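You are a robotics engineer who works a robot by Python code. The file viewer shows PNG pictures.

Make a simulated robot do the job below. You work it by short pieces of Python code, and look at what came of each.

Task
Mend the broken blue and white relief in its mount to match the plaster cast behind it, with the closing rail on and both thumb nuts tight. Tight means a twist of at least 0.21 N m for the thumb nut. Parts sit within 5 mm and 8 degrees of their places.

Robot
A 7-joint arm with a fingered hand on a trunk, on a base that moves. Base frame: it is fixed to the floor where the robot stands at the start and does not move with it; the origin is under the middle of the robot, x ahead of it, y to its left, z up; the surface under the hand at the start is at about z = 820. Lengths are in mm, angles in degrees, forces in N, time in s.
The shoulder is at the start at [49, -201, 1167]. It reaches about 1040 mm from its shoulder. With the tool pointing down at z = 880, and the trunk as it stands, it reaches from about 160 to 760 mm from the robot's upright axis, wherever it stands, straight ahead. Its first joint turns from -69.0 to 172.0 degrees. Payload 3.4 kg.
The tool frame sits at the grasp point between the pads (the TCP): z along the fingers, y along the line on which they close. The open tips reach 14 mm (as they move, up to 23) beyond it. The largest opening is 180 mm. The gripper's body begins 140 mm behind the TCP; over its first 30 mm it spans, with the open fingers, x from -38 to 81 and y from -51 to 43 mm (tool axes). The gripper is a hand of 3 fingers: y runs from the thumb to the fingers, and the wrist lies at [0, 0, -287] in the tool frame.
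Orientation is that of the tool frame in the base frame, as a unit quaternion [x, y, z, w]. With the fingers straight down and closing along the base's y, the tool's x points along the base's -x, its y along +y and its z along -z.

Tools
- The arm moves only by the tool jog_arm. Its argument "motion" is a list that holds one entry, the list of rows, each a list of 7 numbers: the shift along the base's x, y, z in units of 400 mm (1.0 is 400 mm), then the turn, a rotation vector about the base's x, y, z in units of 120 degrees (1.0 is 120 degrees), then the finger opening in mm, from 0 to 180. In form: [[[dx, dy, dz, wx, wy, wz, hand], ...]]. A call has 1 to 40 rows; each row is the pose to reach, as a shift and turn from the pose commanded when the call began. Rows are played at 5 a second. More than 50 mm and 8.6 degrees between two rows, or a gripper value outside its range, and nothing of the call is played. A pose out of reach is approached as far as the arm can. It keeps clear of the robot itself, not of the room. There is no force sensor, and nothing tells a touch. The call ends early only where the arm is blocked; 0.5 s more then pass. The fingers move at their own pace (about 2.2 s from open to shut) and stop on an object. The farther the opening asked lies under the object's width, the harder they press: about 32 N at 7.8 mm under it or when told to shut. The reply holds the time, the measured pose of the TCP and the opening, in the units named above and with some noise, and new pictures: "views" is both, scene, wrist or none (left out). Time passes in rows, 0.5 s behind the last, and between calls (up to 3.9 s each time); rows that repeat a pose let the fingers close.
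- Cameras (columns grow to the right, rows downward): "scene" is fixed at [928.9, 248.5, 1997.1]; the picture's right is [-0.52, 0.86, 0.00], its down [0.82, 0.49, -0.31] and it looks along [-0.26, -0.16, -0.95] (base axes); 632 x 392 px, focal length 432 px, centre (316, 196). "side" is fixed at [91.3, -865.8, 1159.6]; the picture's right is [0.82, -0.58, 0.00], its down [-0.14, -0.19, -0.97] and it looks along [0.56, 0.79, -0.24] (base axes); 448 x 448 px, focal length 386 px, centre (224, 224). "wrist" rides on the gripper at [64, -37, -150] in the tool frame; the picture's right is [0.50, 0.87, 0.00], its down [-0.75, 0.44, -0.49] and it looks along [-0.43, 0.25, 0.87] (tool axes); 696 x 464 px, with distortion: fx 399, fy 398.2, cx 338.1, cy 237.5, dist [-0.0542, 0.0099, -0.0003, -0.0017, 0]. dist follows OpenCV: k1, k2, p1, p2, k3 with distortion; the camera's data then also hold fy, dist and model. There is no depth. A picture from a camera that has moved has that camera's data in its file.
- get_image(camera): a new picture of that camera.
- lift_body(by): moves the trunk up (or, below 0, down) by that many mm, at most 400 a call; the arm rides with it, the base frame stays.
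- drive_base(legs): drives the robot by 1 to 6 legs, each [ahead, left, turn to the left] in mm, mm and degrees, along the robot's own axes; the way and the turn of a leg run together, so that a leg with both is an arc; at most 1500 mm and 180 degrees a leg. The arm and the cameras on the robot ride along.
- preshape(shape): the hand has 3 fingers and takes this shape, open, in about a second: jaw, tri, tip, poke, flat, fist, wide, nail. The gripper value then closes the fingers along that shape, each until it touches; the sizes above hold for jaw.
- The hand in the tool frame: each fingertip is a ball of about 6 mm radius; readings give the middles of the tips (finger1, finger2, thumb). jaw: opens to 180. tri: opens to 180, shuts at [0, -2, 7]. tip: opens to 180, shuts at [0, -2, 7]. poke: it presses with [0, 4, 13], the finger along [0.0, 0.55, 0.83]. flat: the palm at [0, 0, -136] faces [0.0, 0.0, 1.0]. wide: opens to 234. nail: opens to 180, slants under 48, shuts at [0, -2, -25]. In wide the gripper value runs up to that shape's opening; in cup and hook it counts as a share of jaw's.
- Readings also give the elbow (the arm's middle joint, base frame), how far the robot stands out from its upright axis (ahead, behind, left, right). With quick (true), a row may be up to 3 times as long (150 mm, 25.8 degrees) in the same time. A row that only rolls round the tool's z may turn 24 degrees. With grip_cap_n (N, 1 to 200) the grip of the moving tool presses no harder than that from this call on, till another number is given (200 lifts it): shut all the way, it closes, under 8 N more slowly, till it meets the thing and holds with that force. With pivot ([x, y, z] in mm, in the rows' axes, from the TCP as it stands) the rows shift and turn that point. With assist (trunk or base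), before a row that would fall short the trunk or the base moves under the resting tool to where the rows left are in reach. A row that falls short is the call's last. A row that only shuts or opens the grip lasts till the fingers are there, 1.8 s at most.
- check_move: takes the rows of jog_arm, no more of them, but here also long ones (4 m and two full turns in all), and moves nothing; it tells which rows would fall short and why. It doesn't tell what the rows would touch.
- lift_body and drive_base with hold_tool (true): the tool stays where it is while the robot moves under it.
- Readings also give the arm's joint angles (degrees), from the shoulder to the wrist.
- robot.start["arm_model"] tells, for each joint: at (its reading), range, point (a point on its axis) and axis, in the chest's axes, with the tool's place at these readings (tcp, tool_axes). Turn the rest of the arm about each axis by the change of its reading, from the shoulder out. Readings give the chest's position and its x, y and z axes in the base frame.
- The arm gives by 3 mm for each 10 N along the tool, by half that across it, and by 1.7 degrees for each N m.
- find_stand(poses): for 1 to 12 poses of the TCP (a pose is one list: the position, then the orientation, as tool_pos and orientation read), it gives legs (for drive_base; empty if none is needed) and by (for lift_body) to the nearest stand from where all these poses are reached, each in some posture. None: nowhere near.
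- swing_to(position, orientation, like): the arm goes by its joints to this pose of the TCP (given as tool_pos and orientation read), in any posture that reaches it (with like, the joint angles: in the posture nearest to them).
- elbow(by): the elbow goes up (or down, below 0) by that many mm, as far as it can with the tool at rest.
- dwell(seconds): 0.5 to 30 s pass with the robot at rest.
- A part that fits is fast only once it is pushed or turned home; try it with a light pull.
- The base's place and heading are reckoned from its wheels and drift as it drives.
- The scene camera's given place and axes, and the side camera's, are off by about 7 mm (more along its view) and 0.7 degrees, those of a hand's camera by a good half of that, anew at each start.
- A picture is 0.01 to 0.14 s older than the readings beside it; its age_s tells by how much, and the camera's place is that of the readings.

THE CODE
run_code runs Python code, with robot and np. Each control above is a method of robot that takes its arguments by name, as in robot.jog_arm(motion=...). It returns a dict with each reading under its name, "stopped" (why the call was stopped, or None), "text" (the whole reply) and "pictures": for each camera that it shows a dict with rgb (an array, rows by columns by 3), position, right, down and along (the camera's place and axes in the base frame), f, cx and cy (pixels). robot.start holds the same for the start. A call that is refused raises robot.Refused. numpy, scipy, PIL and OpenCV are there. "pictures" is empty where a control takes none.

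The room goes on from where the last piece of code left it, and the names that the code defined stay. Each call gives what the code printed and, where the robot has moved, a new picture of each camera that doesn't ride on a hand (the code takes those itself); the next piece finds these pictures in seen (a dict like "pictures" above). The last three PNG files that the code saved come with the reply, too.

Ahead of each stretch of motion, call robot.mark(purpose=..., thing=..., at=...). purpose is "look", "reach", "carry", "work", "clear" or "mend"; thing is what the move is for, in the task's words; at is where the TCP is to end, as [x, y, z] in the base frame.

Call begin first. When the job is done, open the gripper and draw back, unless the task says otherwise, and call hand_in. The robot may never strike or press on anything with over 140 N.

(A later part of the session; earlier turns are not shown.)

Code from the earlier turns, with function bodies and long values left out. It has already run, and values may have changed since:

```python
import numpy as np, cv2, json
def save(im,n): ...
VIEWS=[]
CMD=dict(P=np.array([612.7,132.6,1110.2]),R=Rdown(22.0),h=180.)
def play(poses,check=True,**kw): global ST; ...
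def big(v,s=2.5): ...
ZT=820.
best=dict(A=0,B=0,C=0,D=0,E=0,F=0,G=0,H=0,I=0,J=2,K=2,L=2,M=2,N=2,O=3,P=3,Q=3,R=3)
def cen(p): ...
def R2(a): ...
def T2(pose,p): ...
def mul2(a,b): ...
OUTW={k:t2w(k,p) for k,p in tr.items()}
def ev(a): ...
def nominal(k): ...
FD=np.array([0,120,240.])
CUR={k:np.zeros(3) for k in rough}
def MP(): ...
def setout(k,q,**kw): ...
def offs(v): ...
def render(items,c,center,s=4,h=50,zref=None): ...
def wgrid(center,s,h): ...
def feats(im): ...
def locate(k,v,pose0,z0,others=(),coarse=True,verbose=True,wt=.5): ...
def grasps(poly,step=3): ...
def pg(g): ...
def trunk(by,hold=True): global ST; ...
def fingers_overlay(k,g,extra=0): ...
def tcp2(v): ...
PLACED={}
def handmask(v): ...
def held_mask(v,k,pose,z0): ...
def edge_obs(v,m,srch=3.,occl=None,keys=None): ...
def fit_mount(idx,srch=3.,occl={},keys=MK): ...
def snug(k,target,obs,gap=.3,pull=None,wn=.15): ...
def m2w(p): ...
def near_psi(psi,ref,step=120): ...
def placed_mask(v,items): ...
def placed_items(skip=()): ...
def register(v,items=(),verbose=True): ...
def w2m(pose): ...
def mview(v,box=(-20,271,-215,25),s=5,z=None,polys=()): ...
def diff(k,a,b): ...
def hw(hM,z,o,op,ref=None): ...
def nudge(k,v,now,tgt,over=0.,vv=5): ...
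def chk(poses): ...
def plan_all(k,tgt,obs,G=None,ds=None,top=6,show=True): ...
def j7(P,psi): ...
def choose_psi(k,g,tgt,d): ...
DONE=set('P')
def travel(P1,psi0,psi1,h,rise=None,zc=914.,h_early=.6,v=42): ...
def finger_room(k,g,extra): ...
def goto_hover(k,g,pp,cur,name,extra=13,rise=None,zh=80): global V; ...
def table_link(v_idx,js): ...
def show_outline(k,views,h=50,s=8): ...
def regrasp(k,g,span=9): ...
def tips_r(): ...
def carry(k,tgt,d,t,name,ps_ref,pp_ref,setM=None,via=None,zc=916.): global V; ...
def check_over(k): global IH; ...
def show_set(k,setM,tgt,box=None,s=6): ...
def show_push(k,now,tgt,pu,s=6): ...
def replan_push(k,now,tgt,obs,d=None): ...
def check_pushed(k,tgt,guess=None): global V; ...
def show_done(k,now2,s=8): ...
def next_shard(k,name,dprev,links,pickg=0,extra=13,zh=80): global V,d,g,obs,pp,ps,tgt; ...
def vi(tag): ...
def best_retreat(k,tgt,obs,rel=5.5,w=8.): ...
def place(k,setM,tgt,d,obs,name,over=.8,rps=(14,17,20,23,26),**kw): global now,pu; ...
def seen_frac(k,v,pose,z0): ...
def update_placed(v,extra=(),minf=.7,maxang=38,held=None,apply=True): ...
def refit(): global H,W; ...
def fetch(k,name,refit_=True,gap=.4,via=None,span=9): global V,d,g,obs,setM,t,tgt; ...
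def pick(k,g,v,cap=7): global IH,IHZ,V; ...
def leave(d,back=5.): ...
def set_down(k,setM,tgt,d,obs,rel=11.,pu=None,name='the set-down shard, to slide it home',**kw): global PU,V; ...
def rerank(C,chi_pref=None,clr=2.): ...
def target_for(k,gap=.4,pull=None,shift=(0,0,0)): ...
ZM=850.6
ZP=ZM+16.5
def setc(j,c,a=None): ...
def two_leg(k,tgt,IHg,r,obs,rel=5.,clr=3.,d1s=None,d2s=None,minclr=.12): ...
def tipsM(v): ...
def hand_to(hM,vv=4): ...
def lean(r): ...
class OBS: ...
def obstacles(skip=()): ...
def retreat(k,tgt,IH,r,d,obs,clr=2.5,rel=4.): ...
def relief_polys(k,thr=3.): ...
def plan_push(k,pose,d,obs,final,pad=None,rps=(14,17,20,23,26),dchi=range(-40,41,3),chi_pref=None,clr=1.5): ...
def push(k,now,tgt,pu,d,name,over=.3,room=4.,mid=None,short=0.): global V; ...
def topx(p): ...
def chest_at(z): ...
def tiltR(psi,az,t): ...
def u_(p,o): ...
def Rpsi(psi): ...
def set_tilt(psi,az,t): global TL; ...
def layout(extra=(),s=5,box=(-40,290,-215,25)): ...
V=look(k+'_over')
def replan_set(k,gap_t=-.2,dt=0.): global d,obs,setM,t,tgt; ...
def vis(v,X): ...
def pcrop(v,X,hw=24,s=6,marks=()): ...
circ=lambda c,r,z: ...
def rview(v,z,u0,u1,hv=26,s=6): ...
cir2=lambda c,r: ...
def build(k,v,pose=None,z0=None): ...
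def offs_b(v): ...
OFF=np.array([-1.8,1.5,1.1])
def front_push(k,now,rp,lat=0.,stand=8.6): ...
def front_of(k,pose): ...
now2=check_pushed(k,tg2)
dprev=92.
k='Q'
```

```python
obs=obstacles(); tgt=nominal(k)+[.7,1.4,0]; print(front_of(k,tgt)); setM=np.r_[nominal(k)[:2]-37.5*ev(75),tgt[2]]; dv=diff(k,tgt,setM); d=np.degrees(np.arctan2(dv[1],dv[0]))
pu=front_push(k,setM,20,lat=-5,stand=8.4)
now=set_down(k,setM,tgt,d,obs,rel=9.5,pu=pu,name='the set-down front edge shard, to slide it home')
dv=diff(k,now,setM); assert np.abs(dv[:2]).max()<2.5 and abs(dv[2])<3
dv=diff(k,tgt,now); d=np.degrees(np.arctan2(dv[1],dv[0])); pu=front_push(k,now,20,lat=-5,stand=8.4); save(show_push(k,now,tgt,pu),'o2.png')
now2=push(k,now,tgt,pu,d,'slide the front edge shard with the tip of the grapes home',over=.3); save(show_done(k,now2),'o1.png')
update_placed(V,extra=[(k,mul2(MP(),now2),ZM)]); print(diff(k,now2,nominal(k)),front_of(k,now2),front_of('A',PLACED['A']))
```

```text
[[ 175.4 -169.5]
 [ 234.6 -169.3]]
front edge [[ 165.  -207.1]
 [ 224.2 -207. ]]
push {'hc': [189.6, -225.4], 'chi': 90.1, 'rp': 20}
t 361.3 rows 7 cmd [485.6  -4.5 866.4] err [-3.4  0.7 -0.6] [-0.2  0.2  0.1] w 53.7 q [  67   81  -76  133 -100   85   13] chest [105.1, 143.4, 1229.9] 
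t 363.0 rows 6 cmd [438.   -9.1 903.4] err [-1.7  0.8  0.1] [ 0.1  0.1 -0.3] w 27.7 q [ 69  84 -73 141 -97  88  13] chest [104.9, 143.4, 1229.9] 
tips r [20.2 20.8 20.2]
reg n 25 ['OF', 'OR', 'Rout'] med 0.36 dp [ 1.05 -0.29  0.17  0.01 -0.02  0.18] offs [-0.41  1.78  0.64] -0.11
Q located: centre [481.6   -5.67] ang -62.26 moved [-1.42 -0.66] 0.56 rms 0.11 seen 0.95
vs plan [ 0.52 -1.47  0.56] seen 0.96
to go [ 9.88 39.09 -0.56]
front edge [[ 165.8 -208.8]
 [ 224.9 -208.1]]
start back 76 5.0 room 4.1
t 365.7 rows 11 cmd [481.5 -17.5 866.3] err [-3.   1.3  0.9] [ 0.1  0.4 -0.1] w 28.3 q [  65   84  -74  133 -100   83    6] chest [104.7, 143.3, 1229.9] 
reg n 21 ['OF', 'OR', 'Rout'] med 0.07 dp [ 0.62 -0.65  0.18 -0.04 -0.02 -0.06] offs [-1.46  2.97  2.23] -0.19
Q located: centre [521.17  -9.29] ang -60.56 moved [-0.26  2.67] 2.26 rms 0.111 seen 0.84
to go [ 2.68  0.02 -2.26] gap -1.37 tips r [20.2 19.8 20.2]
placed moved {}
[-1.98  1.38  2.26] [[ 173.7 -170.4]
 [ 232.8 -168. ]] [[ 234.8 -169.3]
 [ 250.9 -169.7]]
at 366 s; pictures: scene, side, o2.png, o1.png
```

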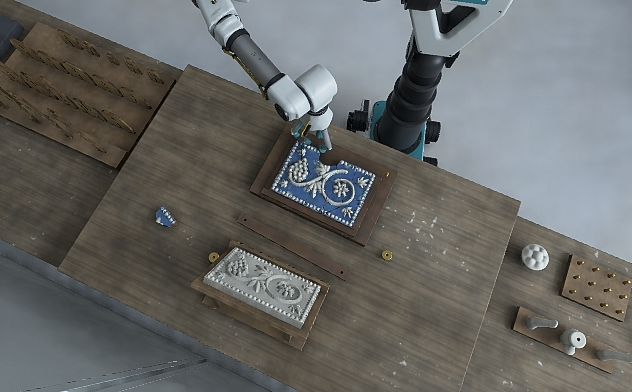

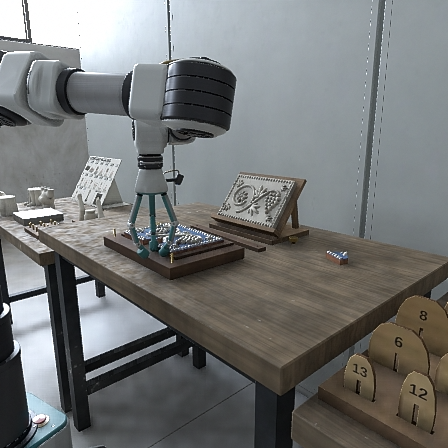

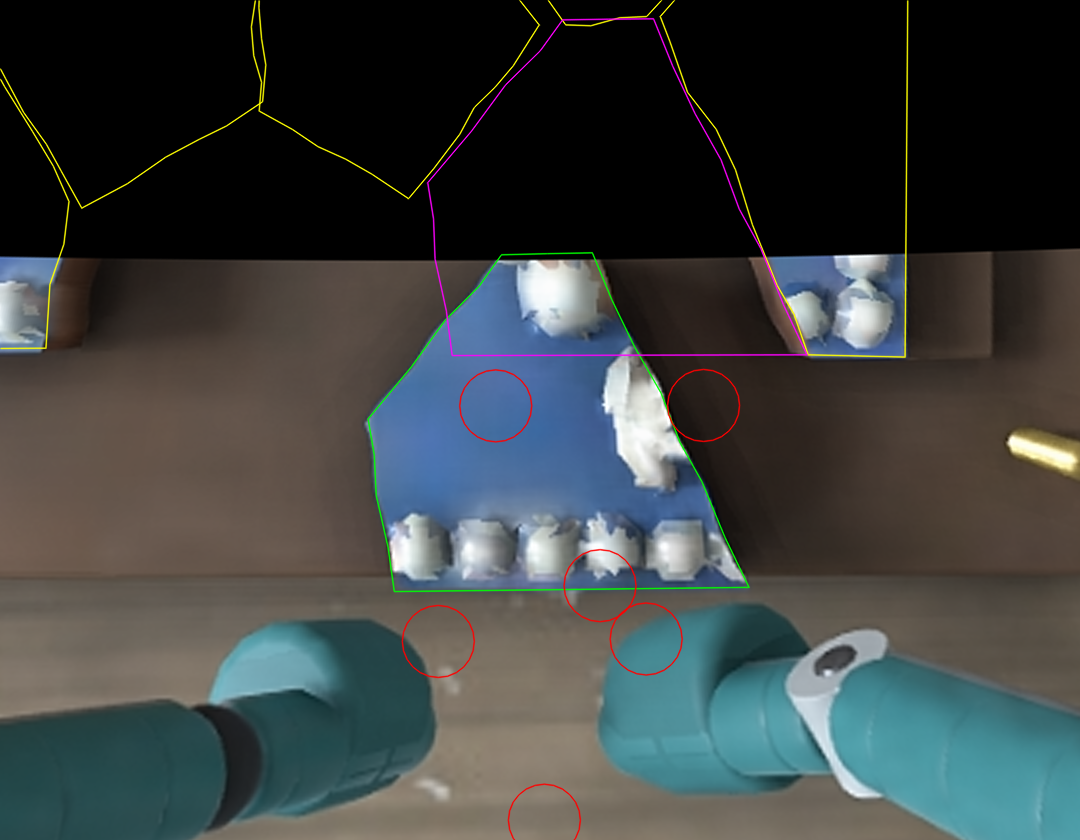

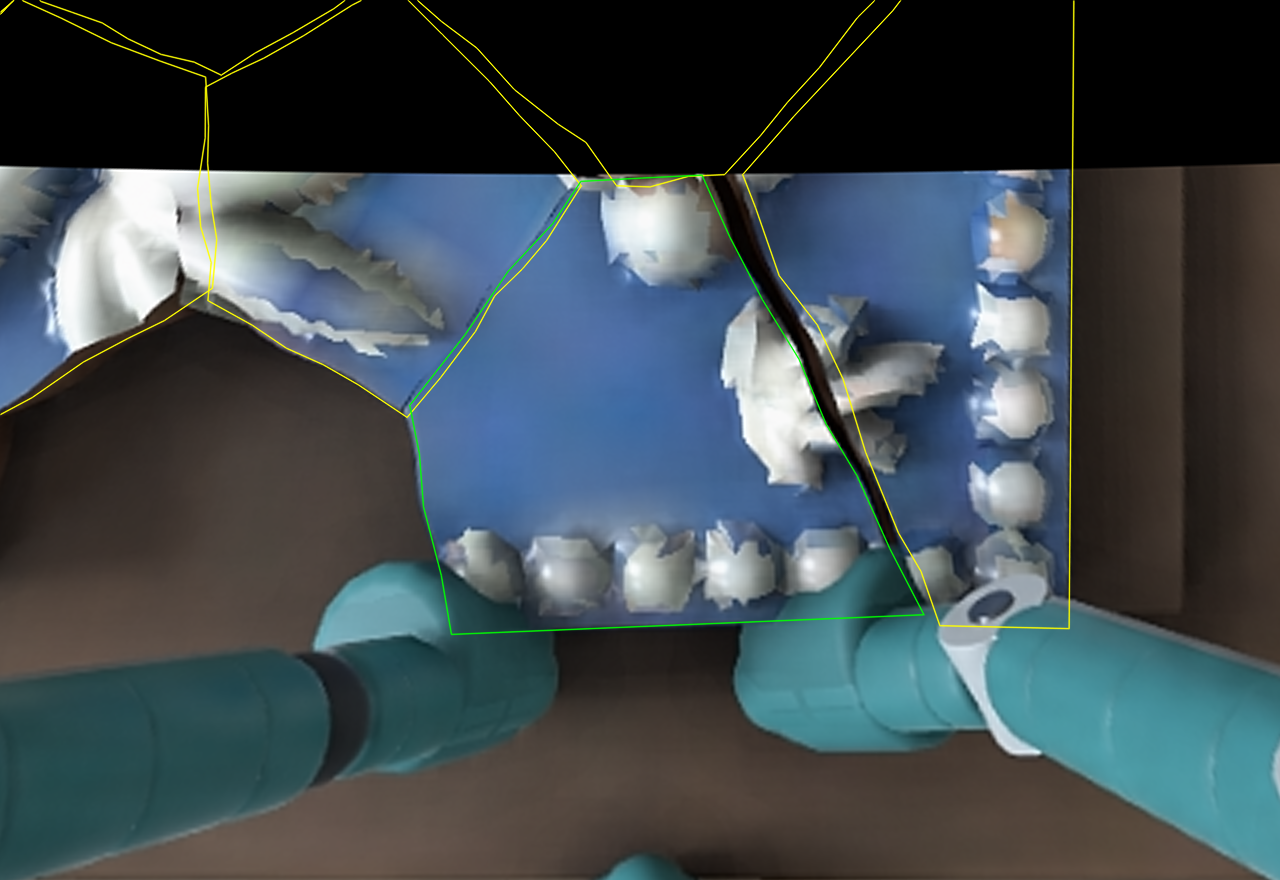

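```python
c0=cen(OUTW[k]); a_=now2[2]-2.6; tg2=np.r_[T2(now2,c0)+[2.2,.6]-R2(a_)@c0,a_]
robot.mark(purpose='work',thing='slide the front edge shard with the tip of the grapes home',at=[CMD['P'][0]+1,CMD['P'][1]-1,ZP])
play(nudge(k,V,now2,tg2,over=.3,vv=4))
now2=check_pushed(k,tg2); save(show_done(k,now2),'o1.png'); print(diff(k,now2,nominal(k)),front_of(k,now2))
```

```text
t 367.0 rows 4 cmd [482.2 -18.  866.3] err [-3.4  2.3  0. ] [-0.1  0.   0.1] w 28.7 q [  65   84  -74  133 -101   84    9] chest [105.5, 143.2, 1229.0] 
reg n 21 ['OF', 'OR', 'Rout'] med 0.15 dp [ 0.96  0.64  0.13 -0.1  -0.02 -0.06] offs [-2.29  2.16  0.33] 0.17
Q located: centre [521.95 -11.43] ang -61.65 moved [-0.01 -0.  ] 1.51 rms 0.092 seen 0.84
to go [-0.    0.02 -1.51] gap -1.84 tips r [20.4 19.8 20.2]
[0.22 1.96 1.17] [[ 175.4 -169.4]
 [ 234.6 -168.1]]
at 367 s; pictures: scene, side, o1.png
```

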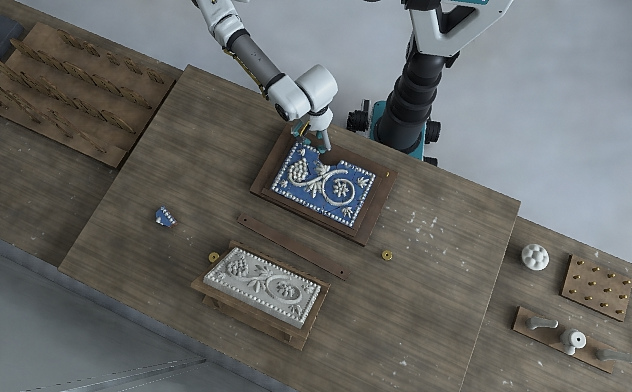

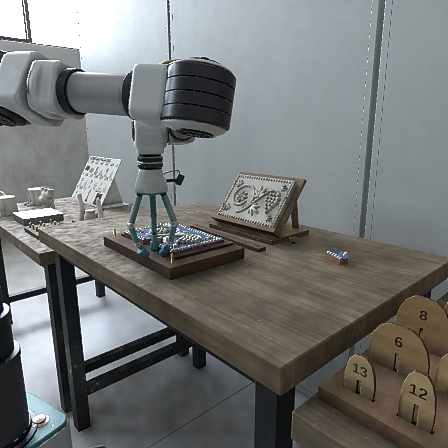

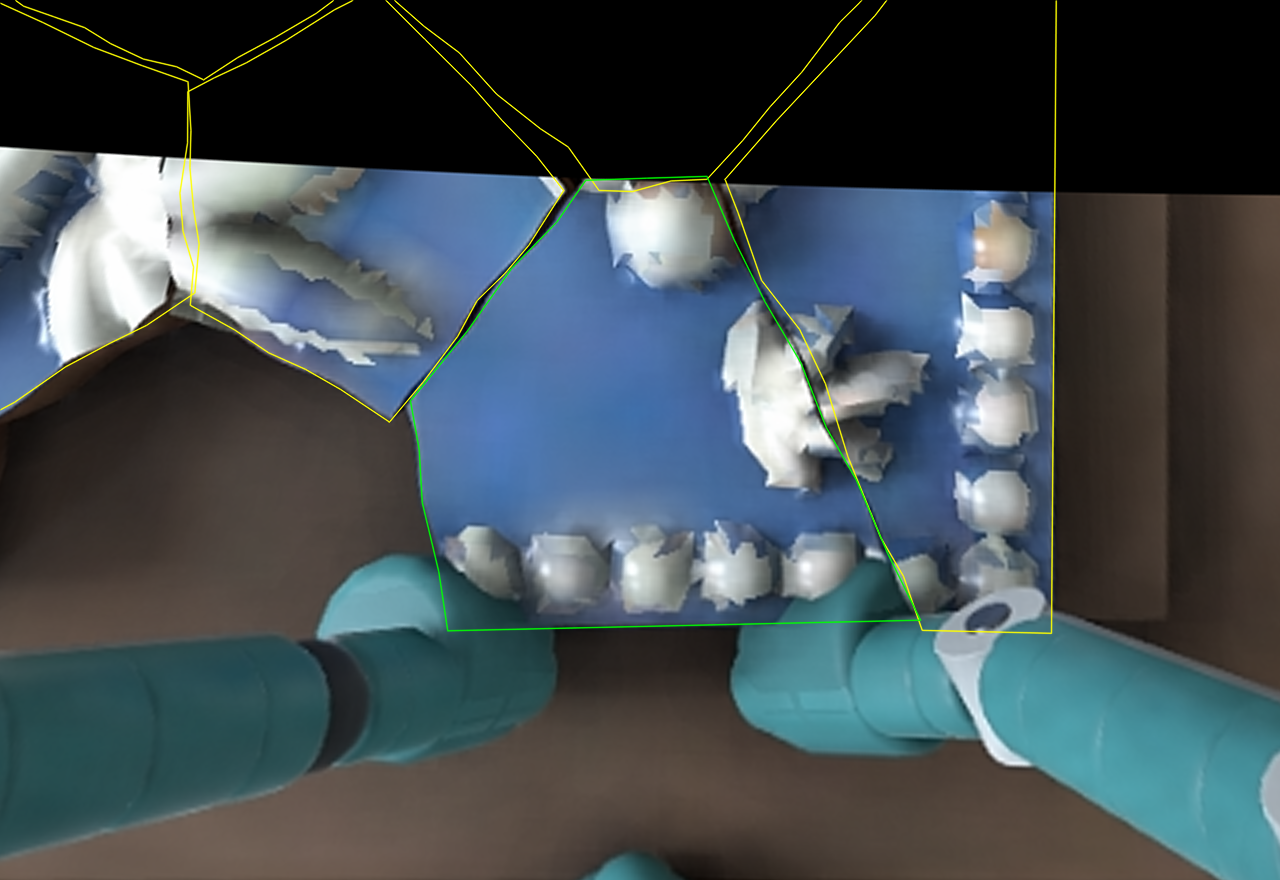

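```python
PLACED[k]=now2; DONE.add(k); dprev=90.
k='H'; save(show_outline('H',[VIEWS[vi('G_hover')],VIEWS[best['H']]],h=45),'o2.png')
tgt,obs=target_for(k,.3); print(diff(k,tgt,nominal(k))); res=plan_all(k,tgt,obs,top=8,ds=[88,90,92])
_,t,d,g=res[0]; setM=np.r_[tgt[:2]-t*ev(d),tgt[2]]; print('centroid',T2(setM,cen(OUTW[k])))
ex=[(T2(tgt,OUTW[k]),(255,0,255)),(T2(setM,OUTW[k]),(0,255,0))]+[(cir2(f,6),(255,0,0)) for f in T2(setM,g['c']+g['r']*ev(g['psi']+FD))]+[(np.array([[-40,-210],[290,-210.]]),(200,200,200))]
save(layout(ex,box=(-40,290,-255,25)),'o1.png'); print(choose_psi(k,g,tgt,d))
cw=T2(CUR[k],g['c'])
for z in(900,838): print(chk([(CMD['P']+[-5,0,45],CMD['R'],30),(np.r_[cw,z]-OFF,Rpsi(160),60)])[:150])
```

```text
[-0.16 -0.08  0.11]
H cone 76.0 102.0 centre 89.0
   46.1 t 27.5 d 88 {'psi': 16.0, 'c': [885.7, -269.6], 'r': 27.8, 'ang': 28.1, 'worst': 28.1, 'bend': 0.6, 'off': 7.9, 'cost': 34.5}
   47.2 t 29.5 d 88 {'psi': 18.0, 'c': [886.1, -269.8], 'r': 27.7, 'ang': 26.1, 'worst': 26.1, 'bend': 14.4, 'off': 8.1, 'cost': 34.7}
   47.6 t 28.5 d 88 {'psi': 70.0, 'c': [890.7, -256.3], 'r': 28.4, 'ang': 25.9, 'worst': 27.1, 'bend': 21.3, 'off': 7.3, 'cost': 35.6}
   47.6 t 26.5 d 90 {'psi': 14.0, 'c': [885.5, -269.5], 'r': 27.9, 'ang': 30.1, 'worst': 30.1, 'bend': 0.6, 'off': 7.8, 'cost': 36.4}
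   49.5 t 26.0 d 90 {'psi': 12.0, 'c': [885.2, -269.4], 'r': 28.2, 'ang': 32.1, 'worst': 32.1, 'bend': 1.4, 'off': 7.7, 'cost': 38.5}
   52.1 t 26.0 d 90 {'psi': 10.0, 'c': [884.8, -269.3], 'r': 28.4, 'ang': 34.1, 'worst': 34.1, 'bend': 5.7, 'off': 7.7, 'cost': 41.1}
   54.9 t 31.0 d 88 {'psi': 20.0, 'c': [886.3, -269.8], 'r': 27.5, 'ang': 24.1, 'worst': 36.1, 'bend': 34.8, 'off': 8.2, 'cost': 41.8}
   55.1 t 30.0 d 88 {'psi': 68.0, 'c': [890.8, -256.5], 'r': 28.3, 'ang': 23.9, 'worst': 38.9, 'bend': 35.1, 'off': 7.3, 'cost': 42.5}
centroid [ 140.76109316 -181.77228828]
yaw options [(np.float64(144.0), np.float64(136.0), np.float64(158.0), np.float64(183.0))] j7=0 at 103 196
(np.float64(136.0), np.float64(157.6), np.float64(182.8))
ok
ok
at 367 s; pictures: scene, side, o2.png, o1.png
```

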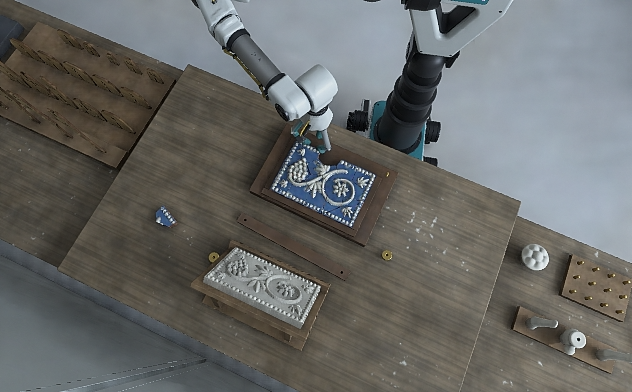

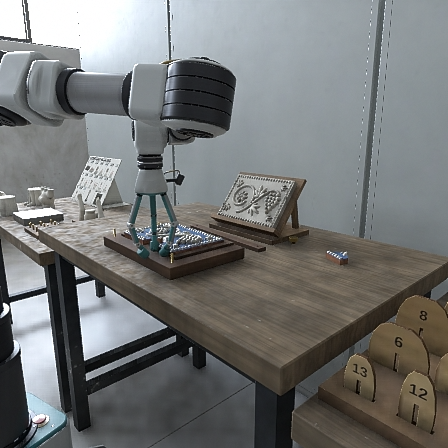

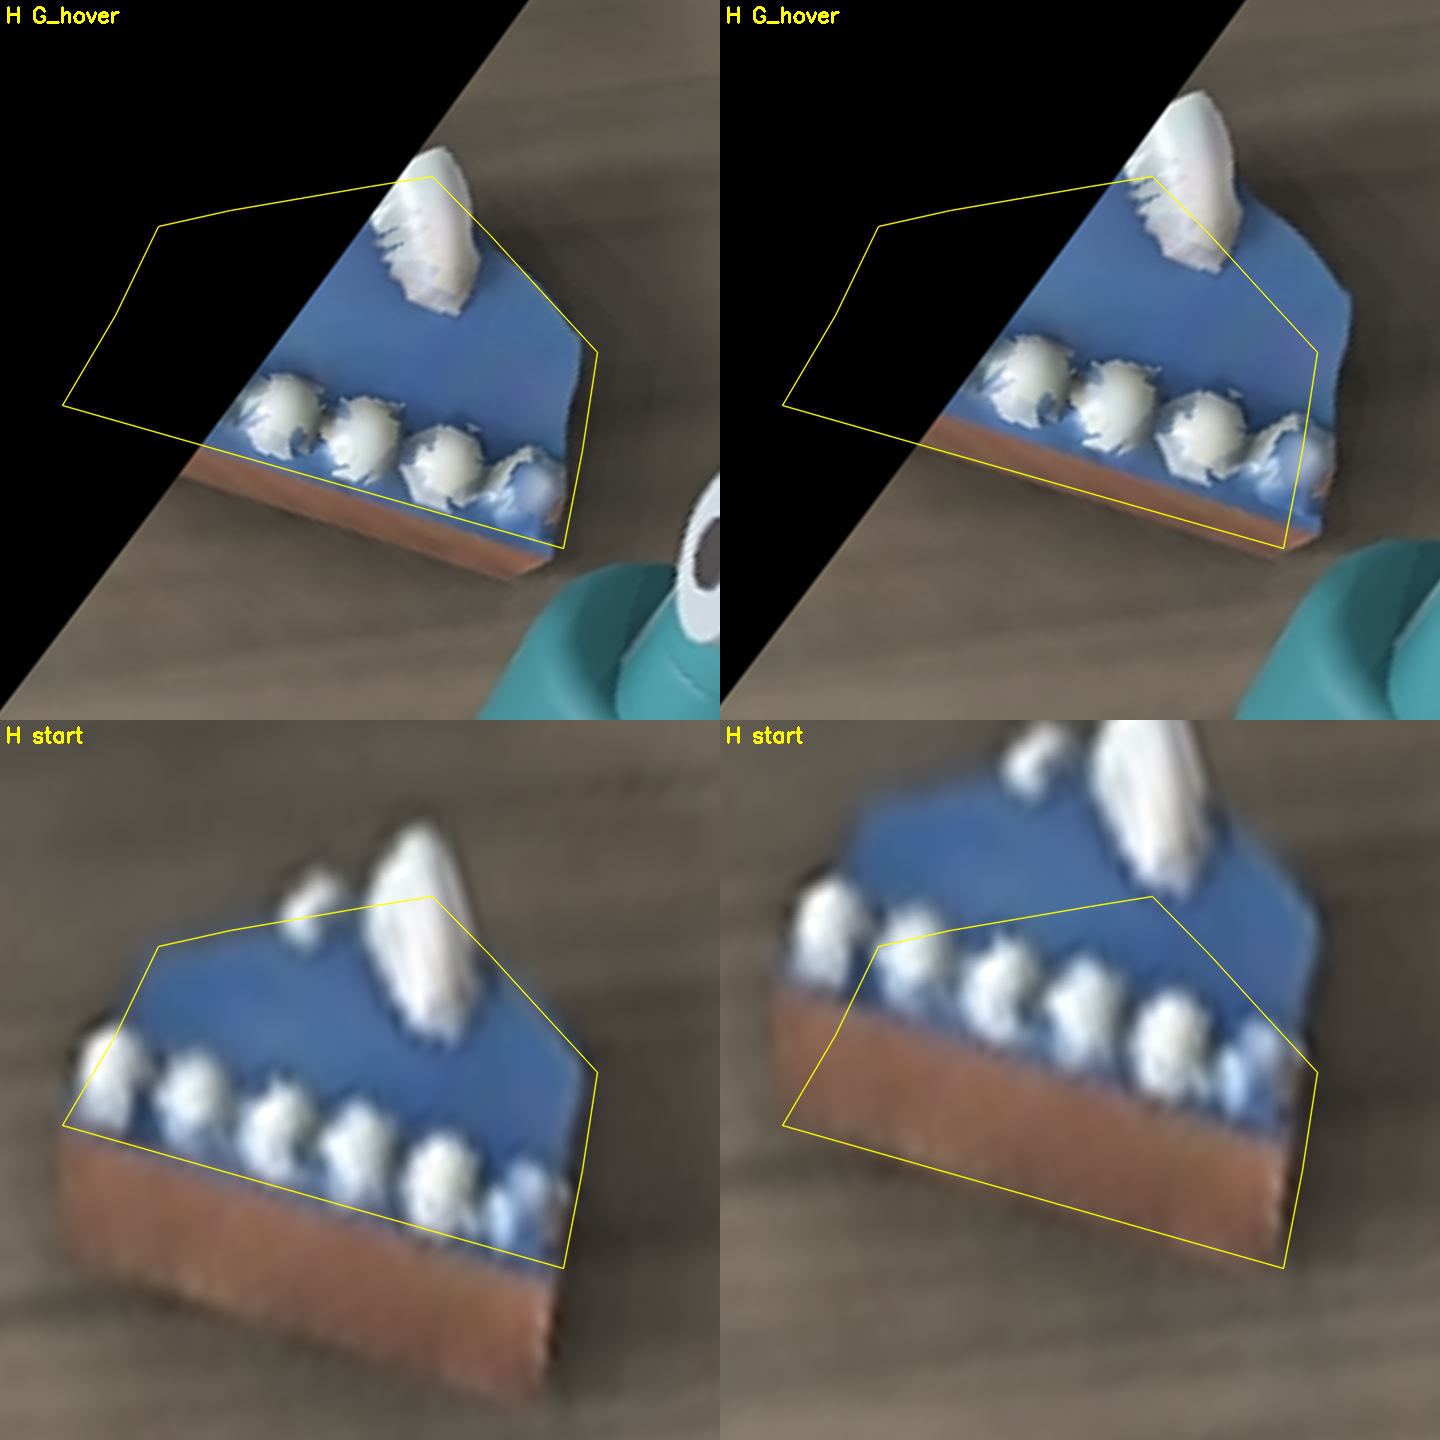

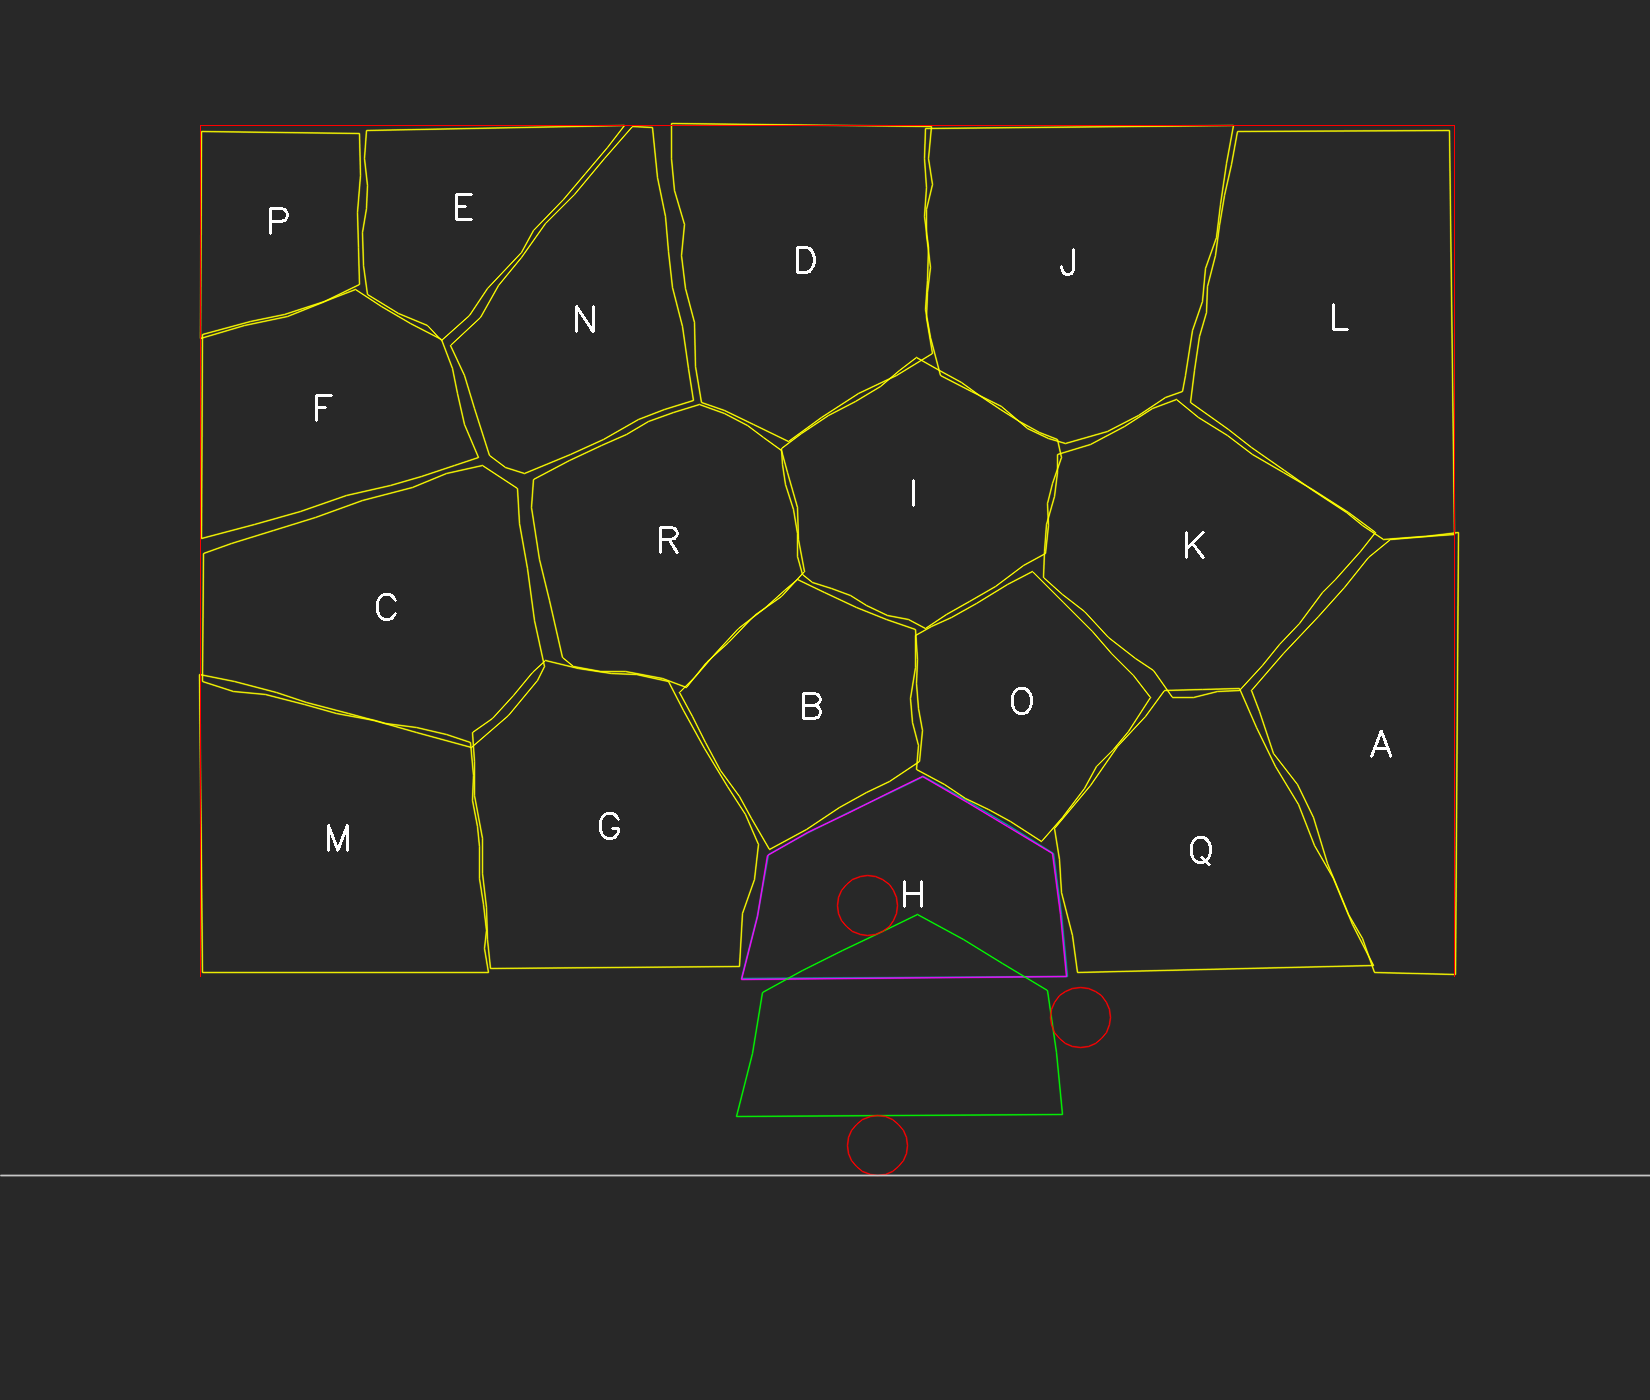

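```python
pp,ps,cur=choose_psi(k,g,tgt,d)
V=goto_hover(k,g,pp,cur,'last front edge shard of the relief',rise=leave(dprev),extra=14); table_link(len(VIEWS)-1,(0,vi('I_hover'),vi('G_hover'),vi('F_hover'))); locate(k,V,CUR[k],ZT)
save(show_outline(k,[V,VIEWS[vi('G_hover')]],h=45),'o1.png'); save(big(V,2),'o2.png')
```

```text
yaw options [(np.float64(144.0), np.float64(136.0), np.float64(158.0), np.float64(183.0))] j7=0 at 103 196
room [203.6  12.4]
t 371.0 rows 17 cmd [ 887.5 -271.1  900.4] err [-0.3  0.7  0.7] [0.1 0.1 0. ] w 71.3 q [ 86  57 -76  24 -99  89 -28] chest [107.7, 142.8, 1223.3] 
tips r [41.9 41.7 42.4]
table matches 70 dp [ 0.01  1.75 -0.99  0.14 -0.02 -0.09] offs [-0.66  1.59 -0.03]
H located: centre [ 886.29 -261.29] ang -0.61 moved [0.63 0.39] -0.61 rms 0.207 seen 1.0
at 371 s; pictures: scene, side, o1.png, o2.png
```

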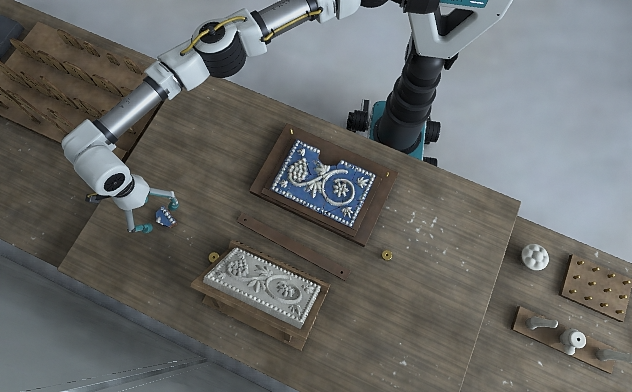

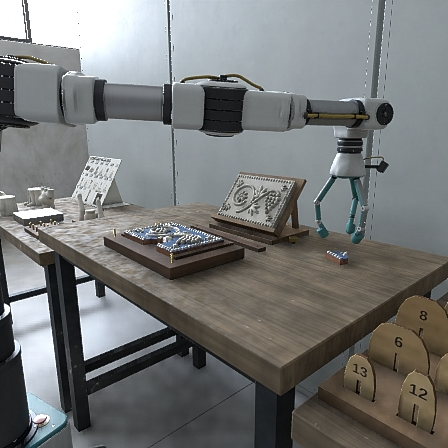

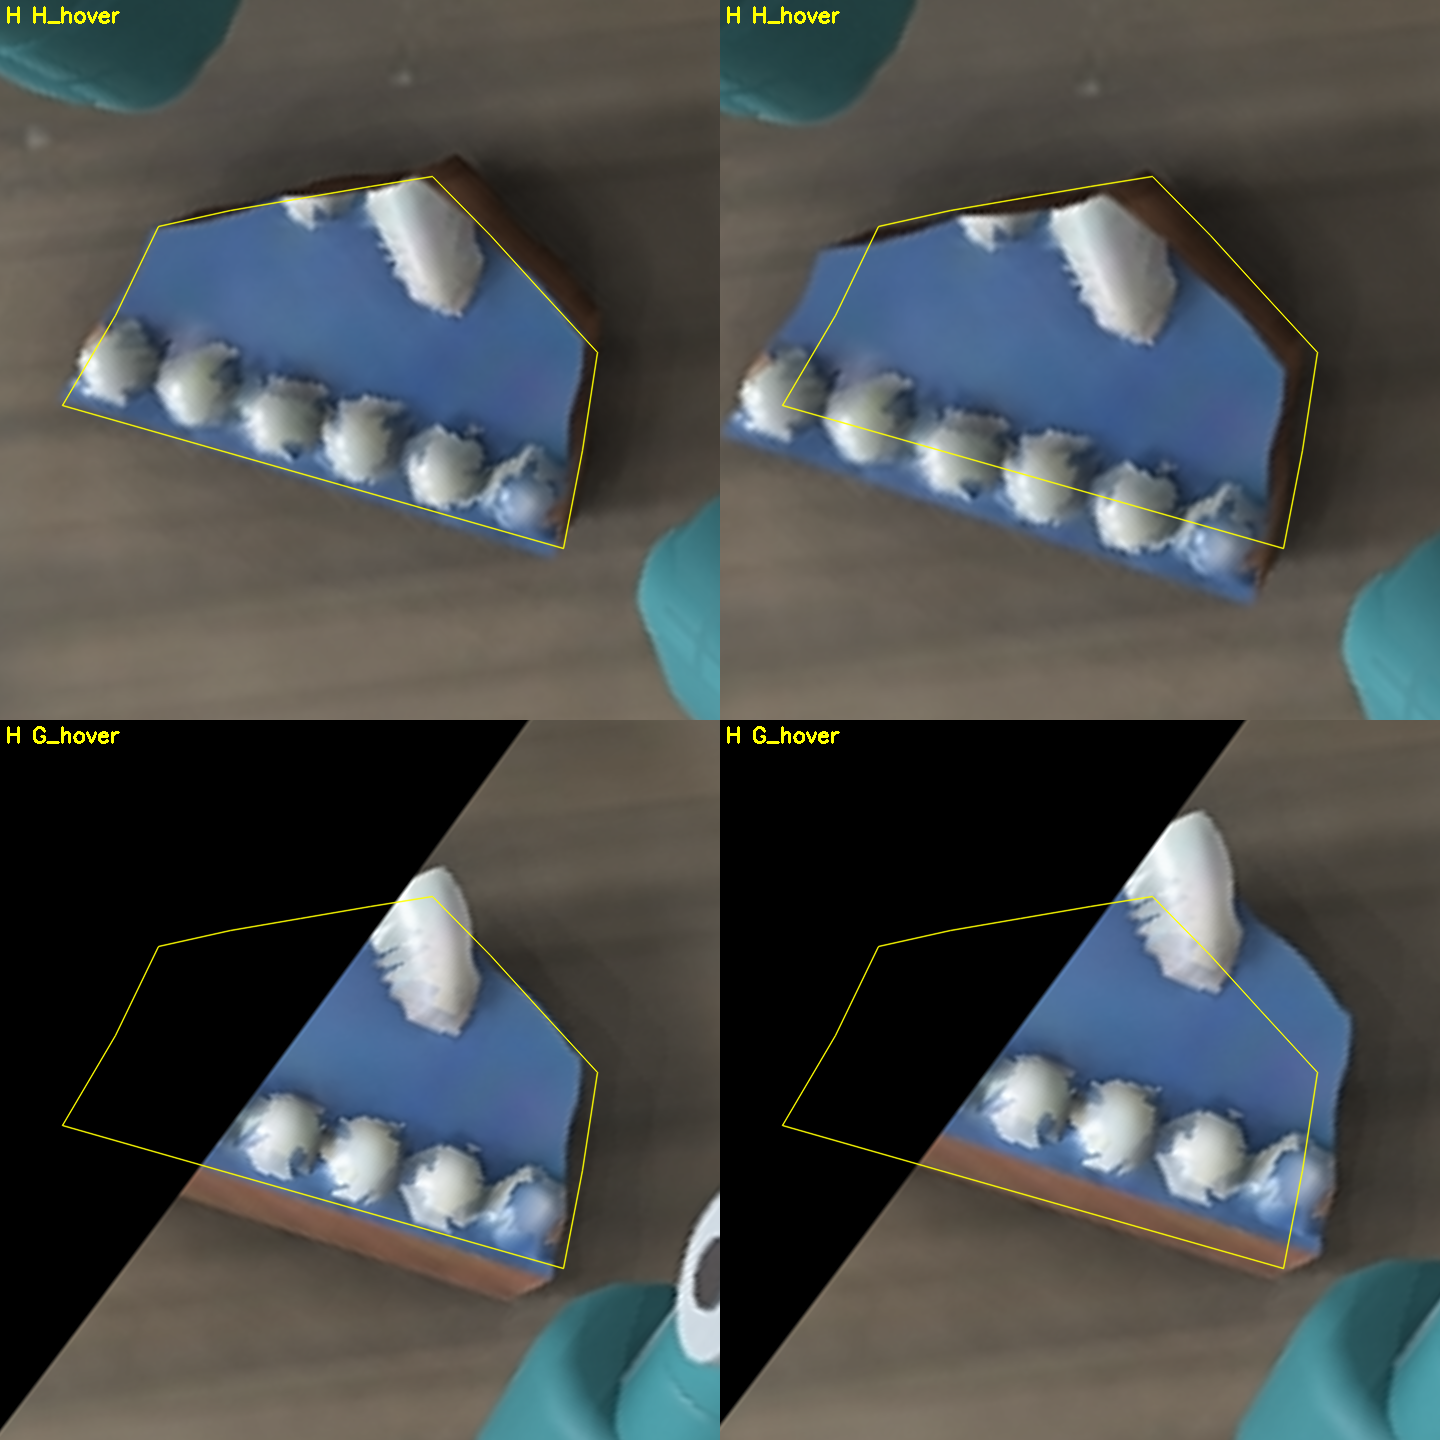

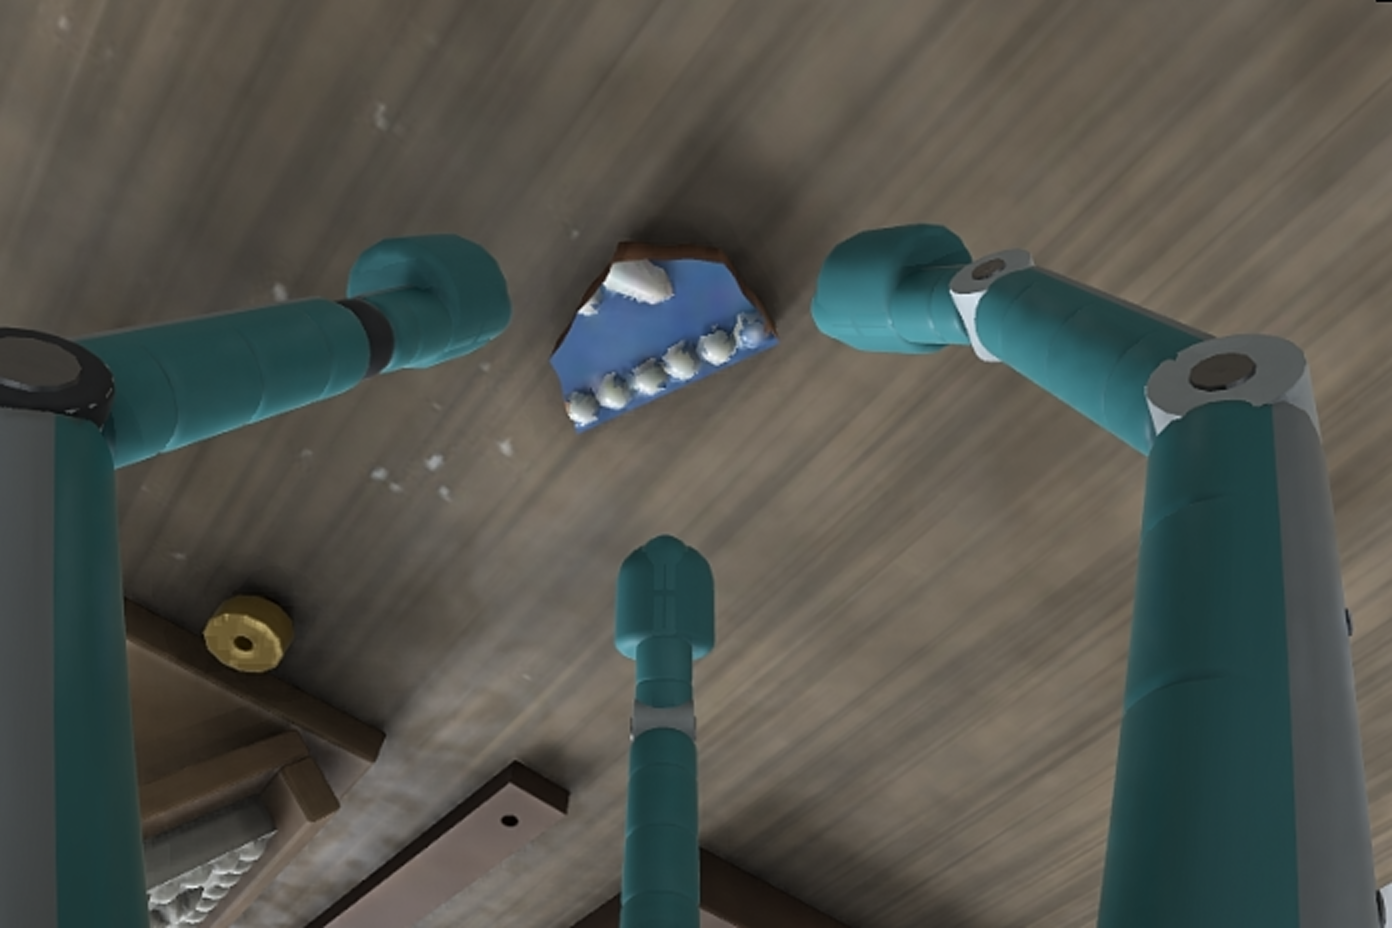

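```python
setout('H',[(156,227),(200,221),(240,210),(290,195),(340,190),(390,183),(432,176),(460,205),(485,238),(520,265),(555,305),(584,345),(579,390),(568,425),(566,470),(560,515),(552,558),(63,403),(85,345),(110,315),(130,285)],h=45)
fetch(k,'last front edge shard of the relief',gap=.3,span=4)
```

```text
W,H 248.73488463388492 169.84821878938953 median abs 0.16431052891680664 rms 0.3187666247856849 mean 0.0019752966114512734
target vs nominal [-0.22 -0.41 -0.17]
grasp {'psi': 19.0, 'c': [885.9, -268.1], 'r': 27.6, 'ang': 23.4, 'worst': 23.4, 'bend': 11.3, 'off': 7.0, 'cost': 30.7}
room [202.7  13.2]
t 374.6 rows 8 cmd [ 887.3 -269.6  837.9] err [-2.   0.9  1. ] [0.1 0.2 0.1] w 42.0 q [ 79  55 -75  21 -96  84 -32] chest [107.6, 142.7, 1223.3] 
tips [[22.1, 11.6, 7.3], [-21.9, 12.9, 7.0], [0.3, -25.7, 5.9]] expected w 43.2
H located: centre [ 884.98 -258.83] ang -2.92 moved [-0.47  2.27] -2.92 rms 0.121 seen 0.86
grip height 16.8 tcp-plan [-0.3  1.3]
cone 74.0 104.0 [(82, np.float64(33.5)), (84, np.float64(33.0)), (87, np.float64(33.0)), (89, np.float64(33.0)), (91, np.float64(33.0)), (94, np.float64(33.0)), (96, np.float64(33.0))]
t 379.0 rows 19 cmd [480.6  34.3 906.3] err [-3.7  1.3  1.6] [0.2 0.5 0.1] w 41.9 q [ 73  74 -74 134 -96  92  36] chest [104.5, 144.0, 1229.1] 
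reg n 21 ['OF', 'OR', 'Rout'] med 0.06 dp [-0.   -0.07  0.25 -0.04  0.01 -0.  ] offs [-2.33  1.76  2.22] -0.04
H located: centre [474.98  43.89] ang 22.24 moved [0.75 0.94] -0.3 rms 0.112 seen 0.86
placed moved {'C': [-0.74, 1.74, 2.02], 'B': [-0.02, 0.12, 0.12], 'G': [-0.03, 0.16, 0.09], 'Q': [-0.04, 0.44, -0.34]}
at 379 s; pictures: scene, side, o2.png, o1.png
```

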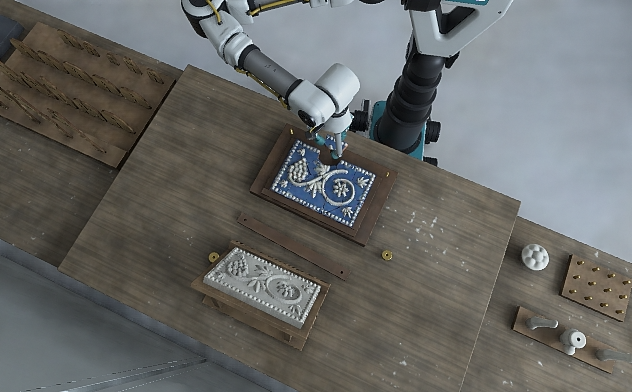

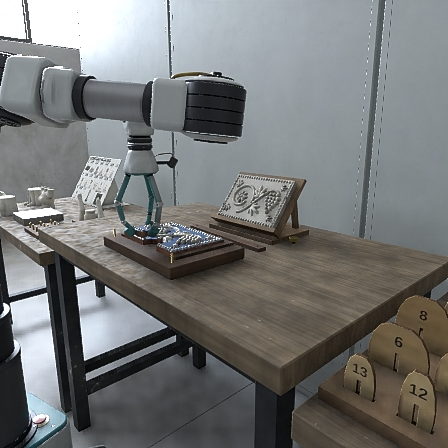

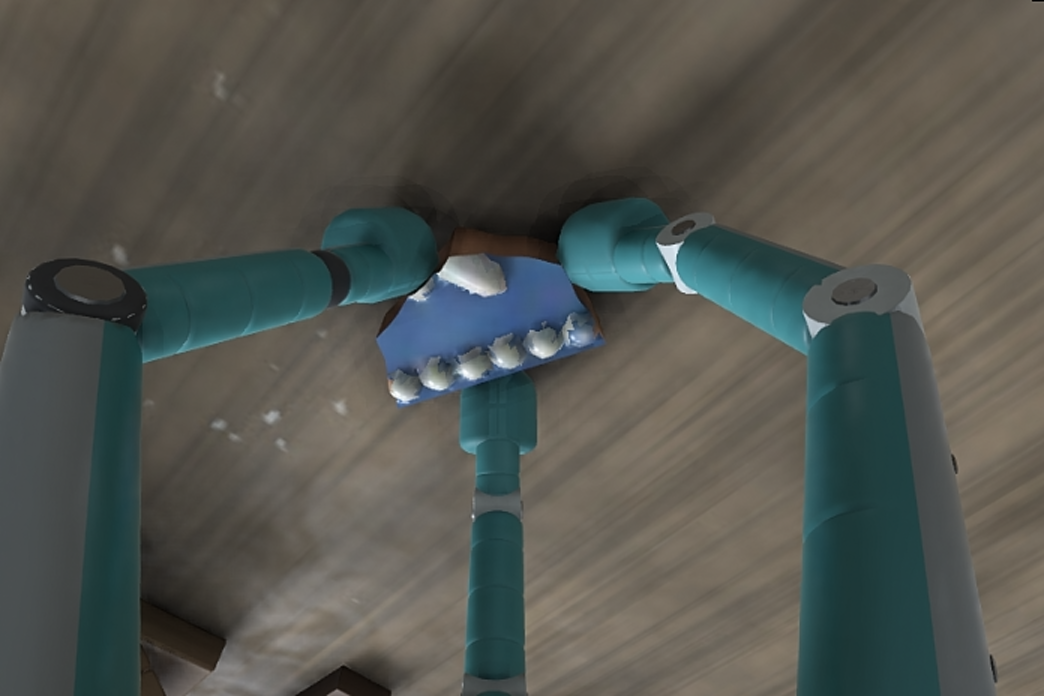

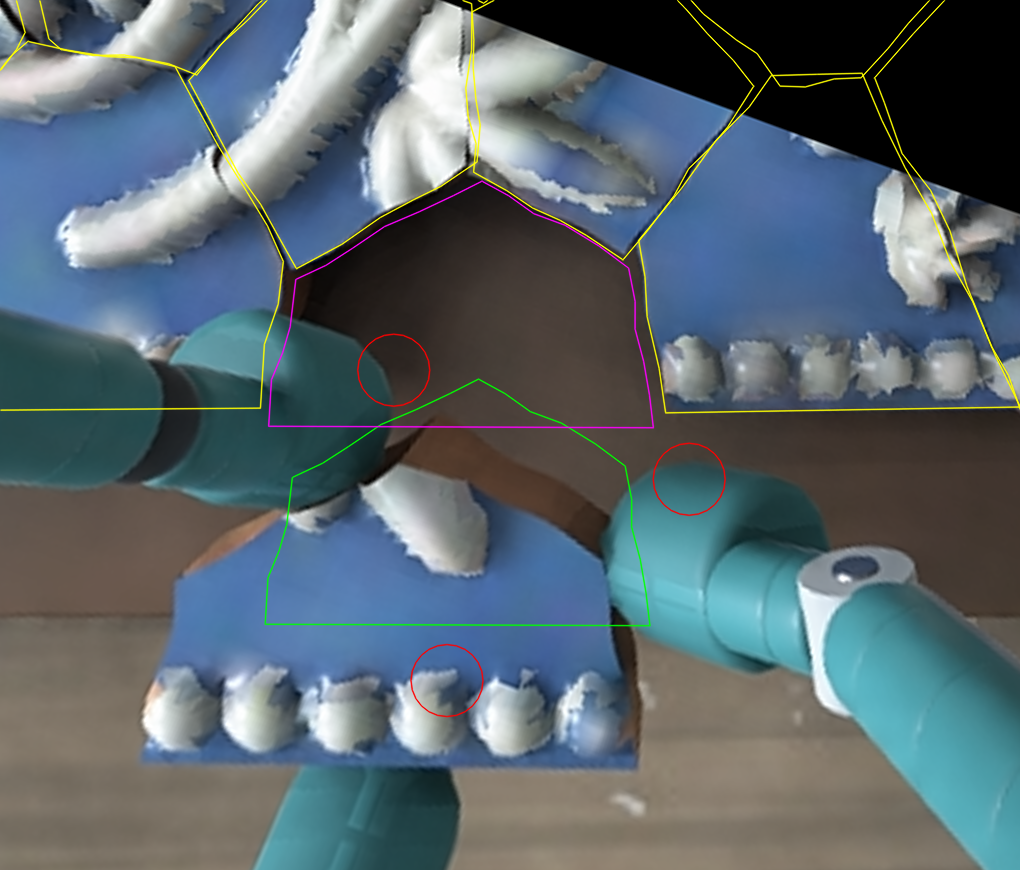

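```python
obs=obstacles(); tgt=nominal(k)+[0,1.7,0]; print(front_of(k,tgt)); setM=np.r_[nominal(k)[:2]-33.5*ev(90),tgt[2]]; d=90.
pu=front_push(k,setM,20,lat=0,stand=8.4)
now=set_down(k,setM,tgt,d,obs,rel=9.5,pu=pu,name='the set-down last shard, to slide it home')
dv=diff(k,now,setM); assert np.abs(dv[:2]).max()<2.5 and abs(dv[2])<3
dv=diff(k,tgt,now); d=np.degrees(np.arctan2(dv[1],dv[0])); pu=front_push(k,now,20,lat=0,stand=8.4); save(show_push(k,now,tgt,pu),'o2.png')
now2=push(k,now,tgt,pu,d,'slide the last front edge shard home',over=.4); save(show_done(k,now2),'o1.png')
update_placed(V,extra=[(k,mul2(MP(),now2),ZM)]); print(diff(k,now2,nominal(k)),front_of(k,now2),front_of('G',PLACED['G']),front_of('Q',PLACED['Q']))
```

```text
[[ 109.4 -169. ]
 [ 173.5 -169.1]]
front edge [[ 109.4 -204.2]
 [ 173.5 -204.3]]
push {'hc': [141.4, -222.6], 'chi': 89.9, 'rp': 20}
t 382.4 rows 7 cmd [480.1  32.5 865.3] err [-1.5  1.   1. ] [ 0.2 -0.1 -0.3] w 50.8 q [  68   74  -76  133 -102   88   35] chest [104.4, 144.0, 1229.1] 
t 384.5 rows 8 cmd [435.9  37.2 902.8] err [-3.2  1.6 -0.7] [-0.1  0.2 -0. ] w 27.9 q [ 71  73 -73 140 -97  92  23] chest [104.2, 144.1, 1229.1] 
tips r [20.4 20.3 19.6]
reg n 26 ['OF', 'OR', 'Rout'] med 0.29 dp [ 0.04 -0.18  0.24 -0.    0.    0.12] offs [-1.25  1.9   1.17] 0.18
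H located: centre [474.09  42.64] ang 23.3 moved [-0.65  0.76] 0.56 rms 0.095 seen 1.0
vs plan [-0.81 -0.58  0.56] seen 1.0
to go [ 0.81 35.78 -0.56]
front edge [[ 108.7 -205.1]
 [ 172.9 -204.5]]
start back 89 5.0 room 4.3
t 387.1 rows 10 cmd [476.9  40.9 866. ] err [-2.8  1.1  0.5] [-0.1  0.2  0.2] w 26.1 q [  69   72  -77  133 -102   88   17] chest [105.6, 143.8, 1228.6] 
reg n 19 ['OF', 'OR', 'Rout'] med 0.06 dp [ 0.09  0.96 -0.81  0.03 -0.   -0.05] offs [-2.42  1.26 -0.06] 0.14
H located: centre [509.74  45.83] ang 24.61 moved [-0.06  0.74] 1.86 rms 0.066 seen 0.79
to go [ 0.74 -0.01 -1.86] gap -1.76 tips r [20.6 20.3 19.6]
placed moved {'G': [0.29, -0.55, 0.03], 'Q': [0.11, -0.3, -0.07]}
[-0.74  1.71  1.86] [[ 109.2 -170.1]
 [ 173.3 -168. ]] [[  58.3 -169. ]
 [ 108.  -168.6]] [[ 175.4 -169.1]
 [ 234.5 -168.2]]
at 387 s; pictures: scene, side, o2.png, o1.png
```

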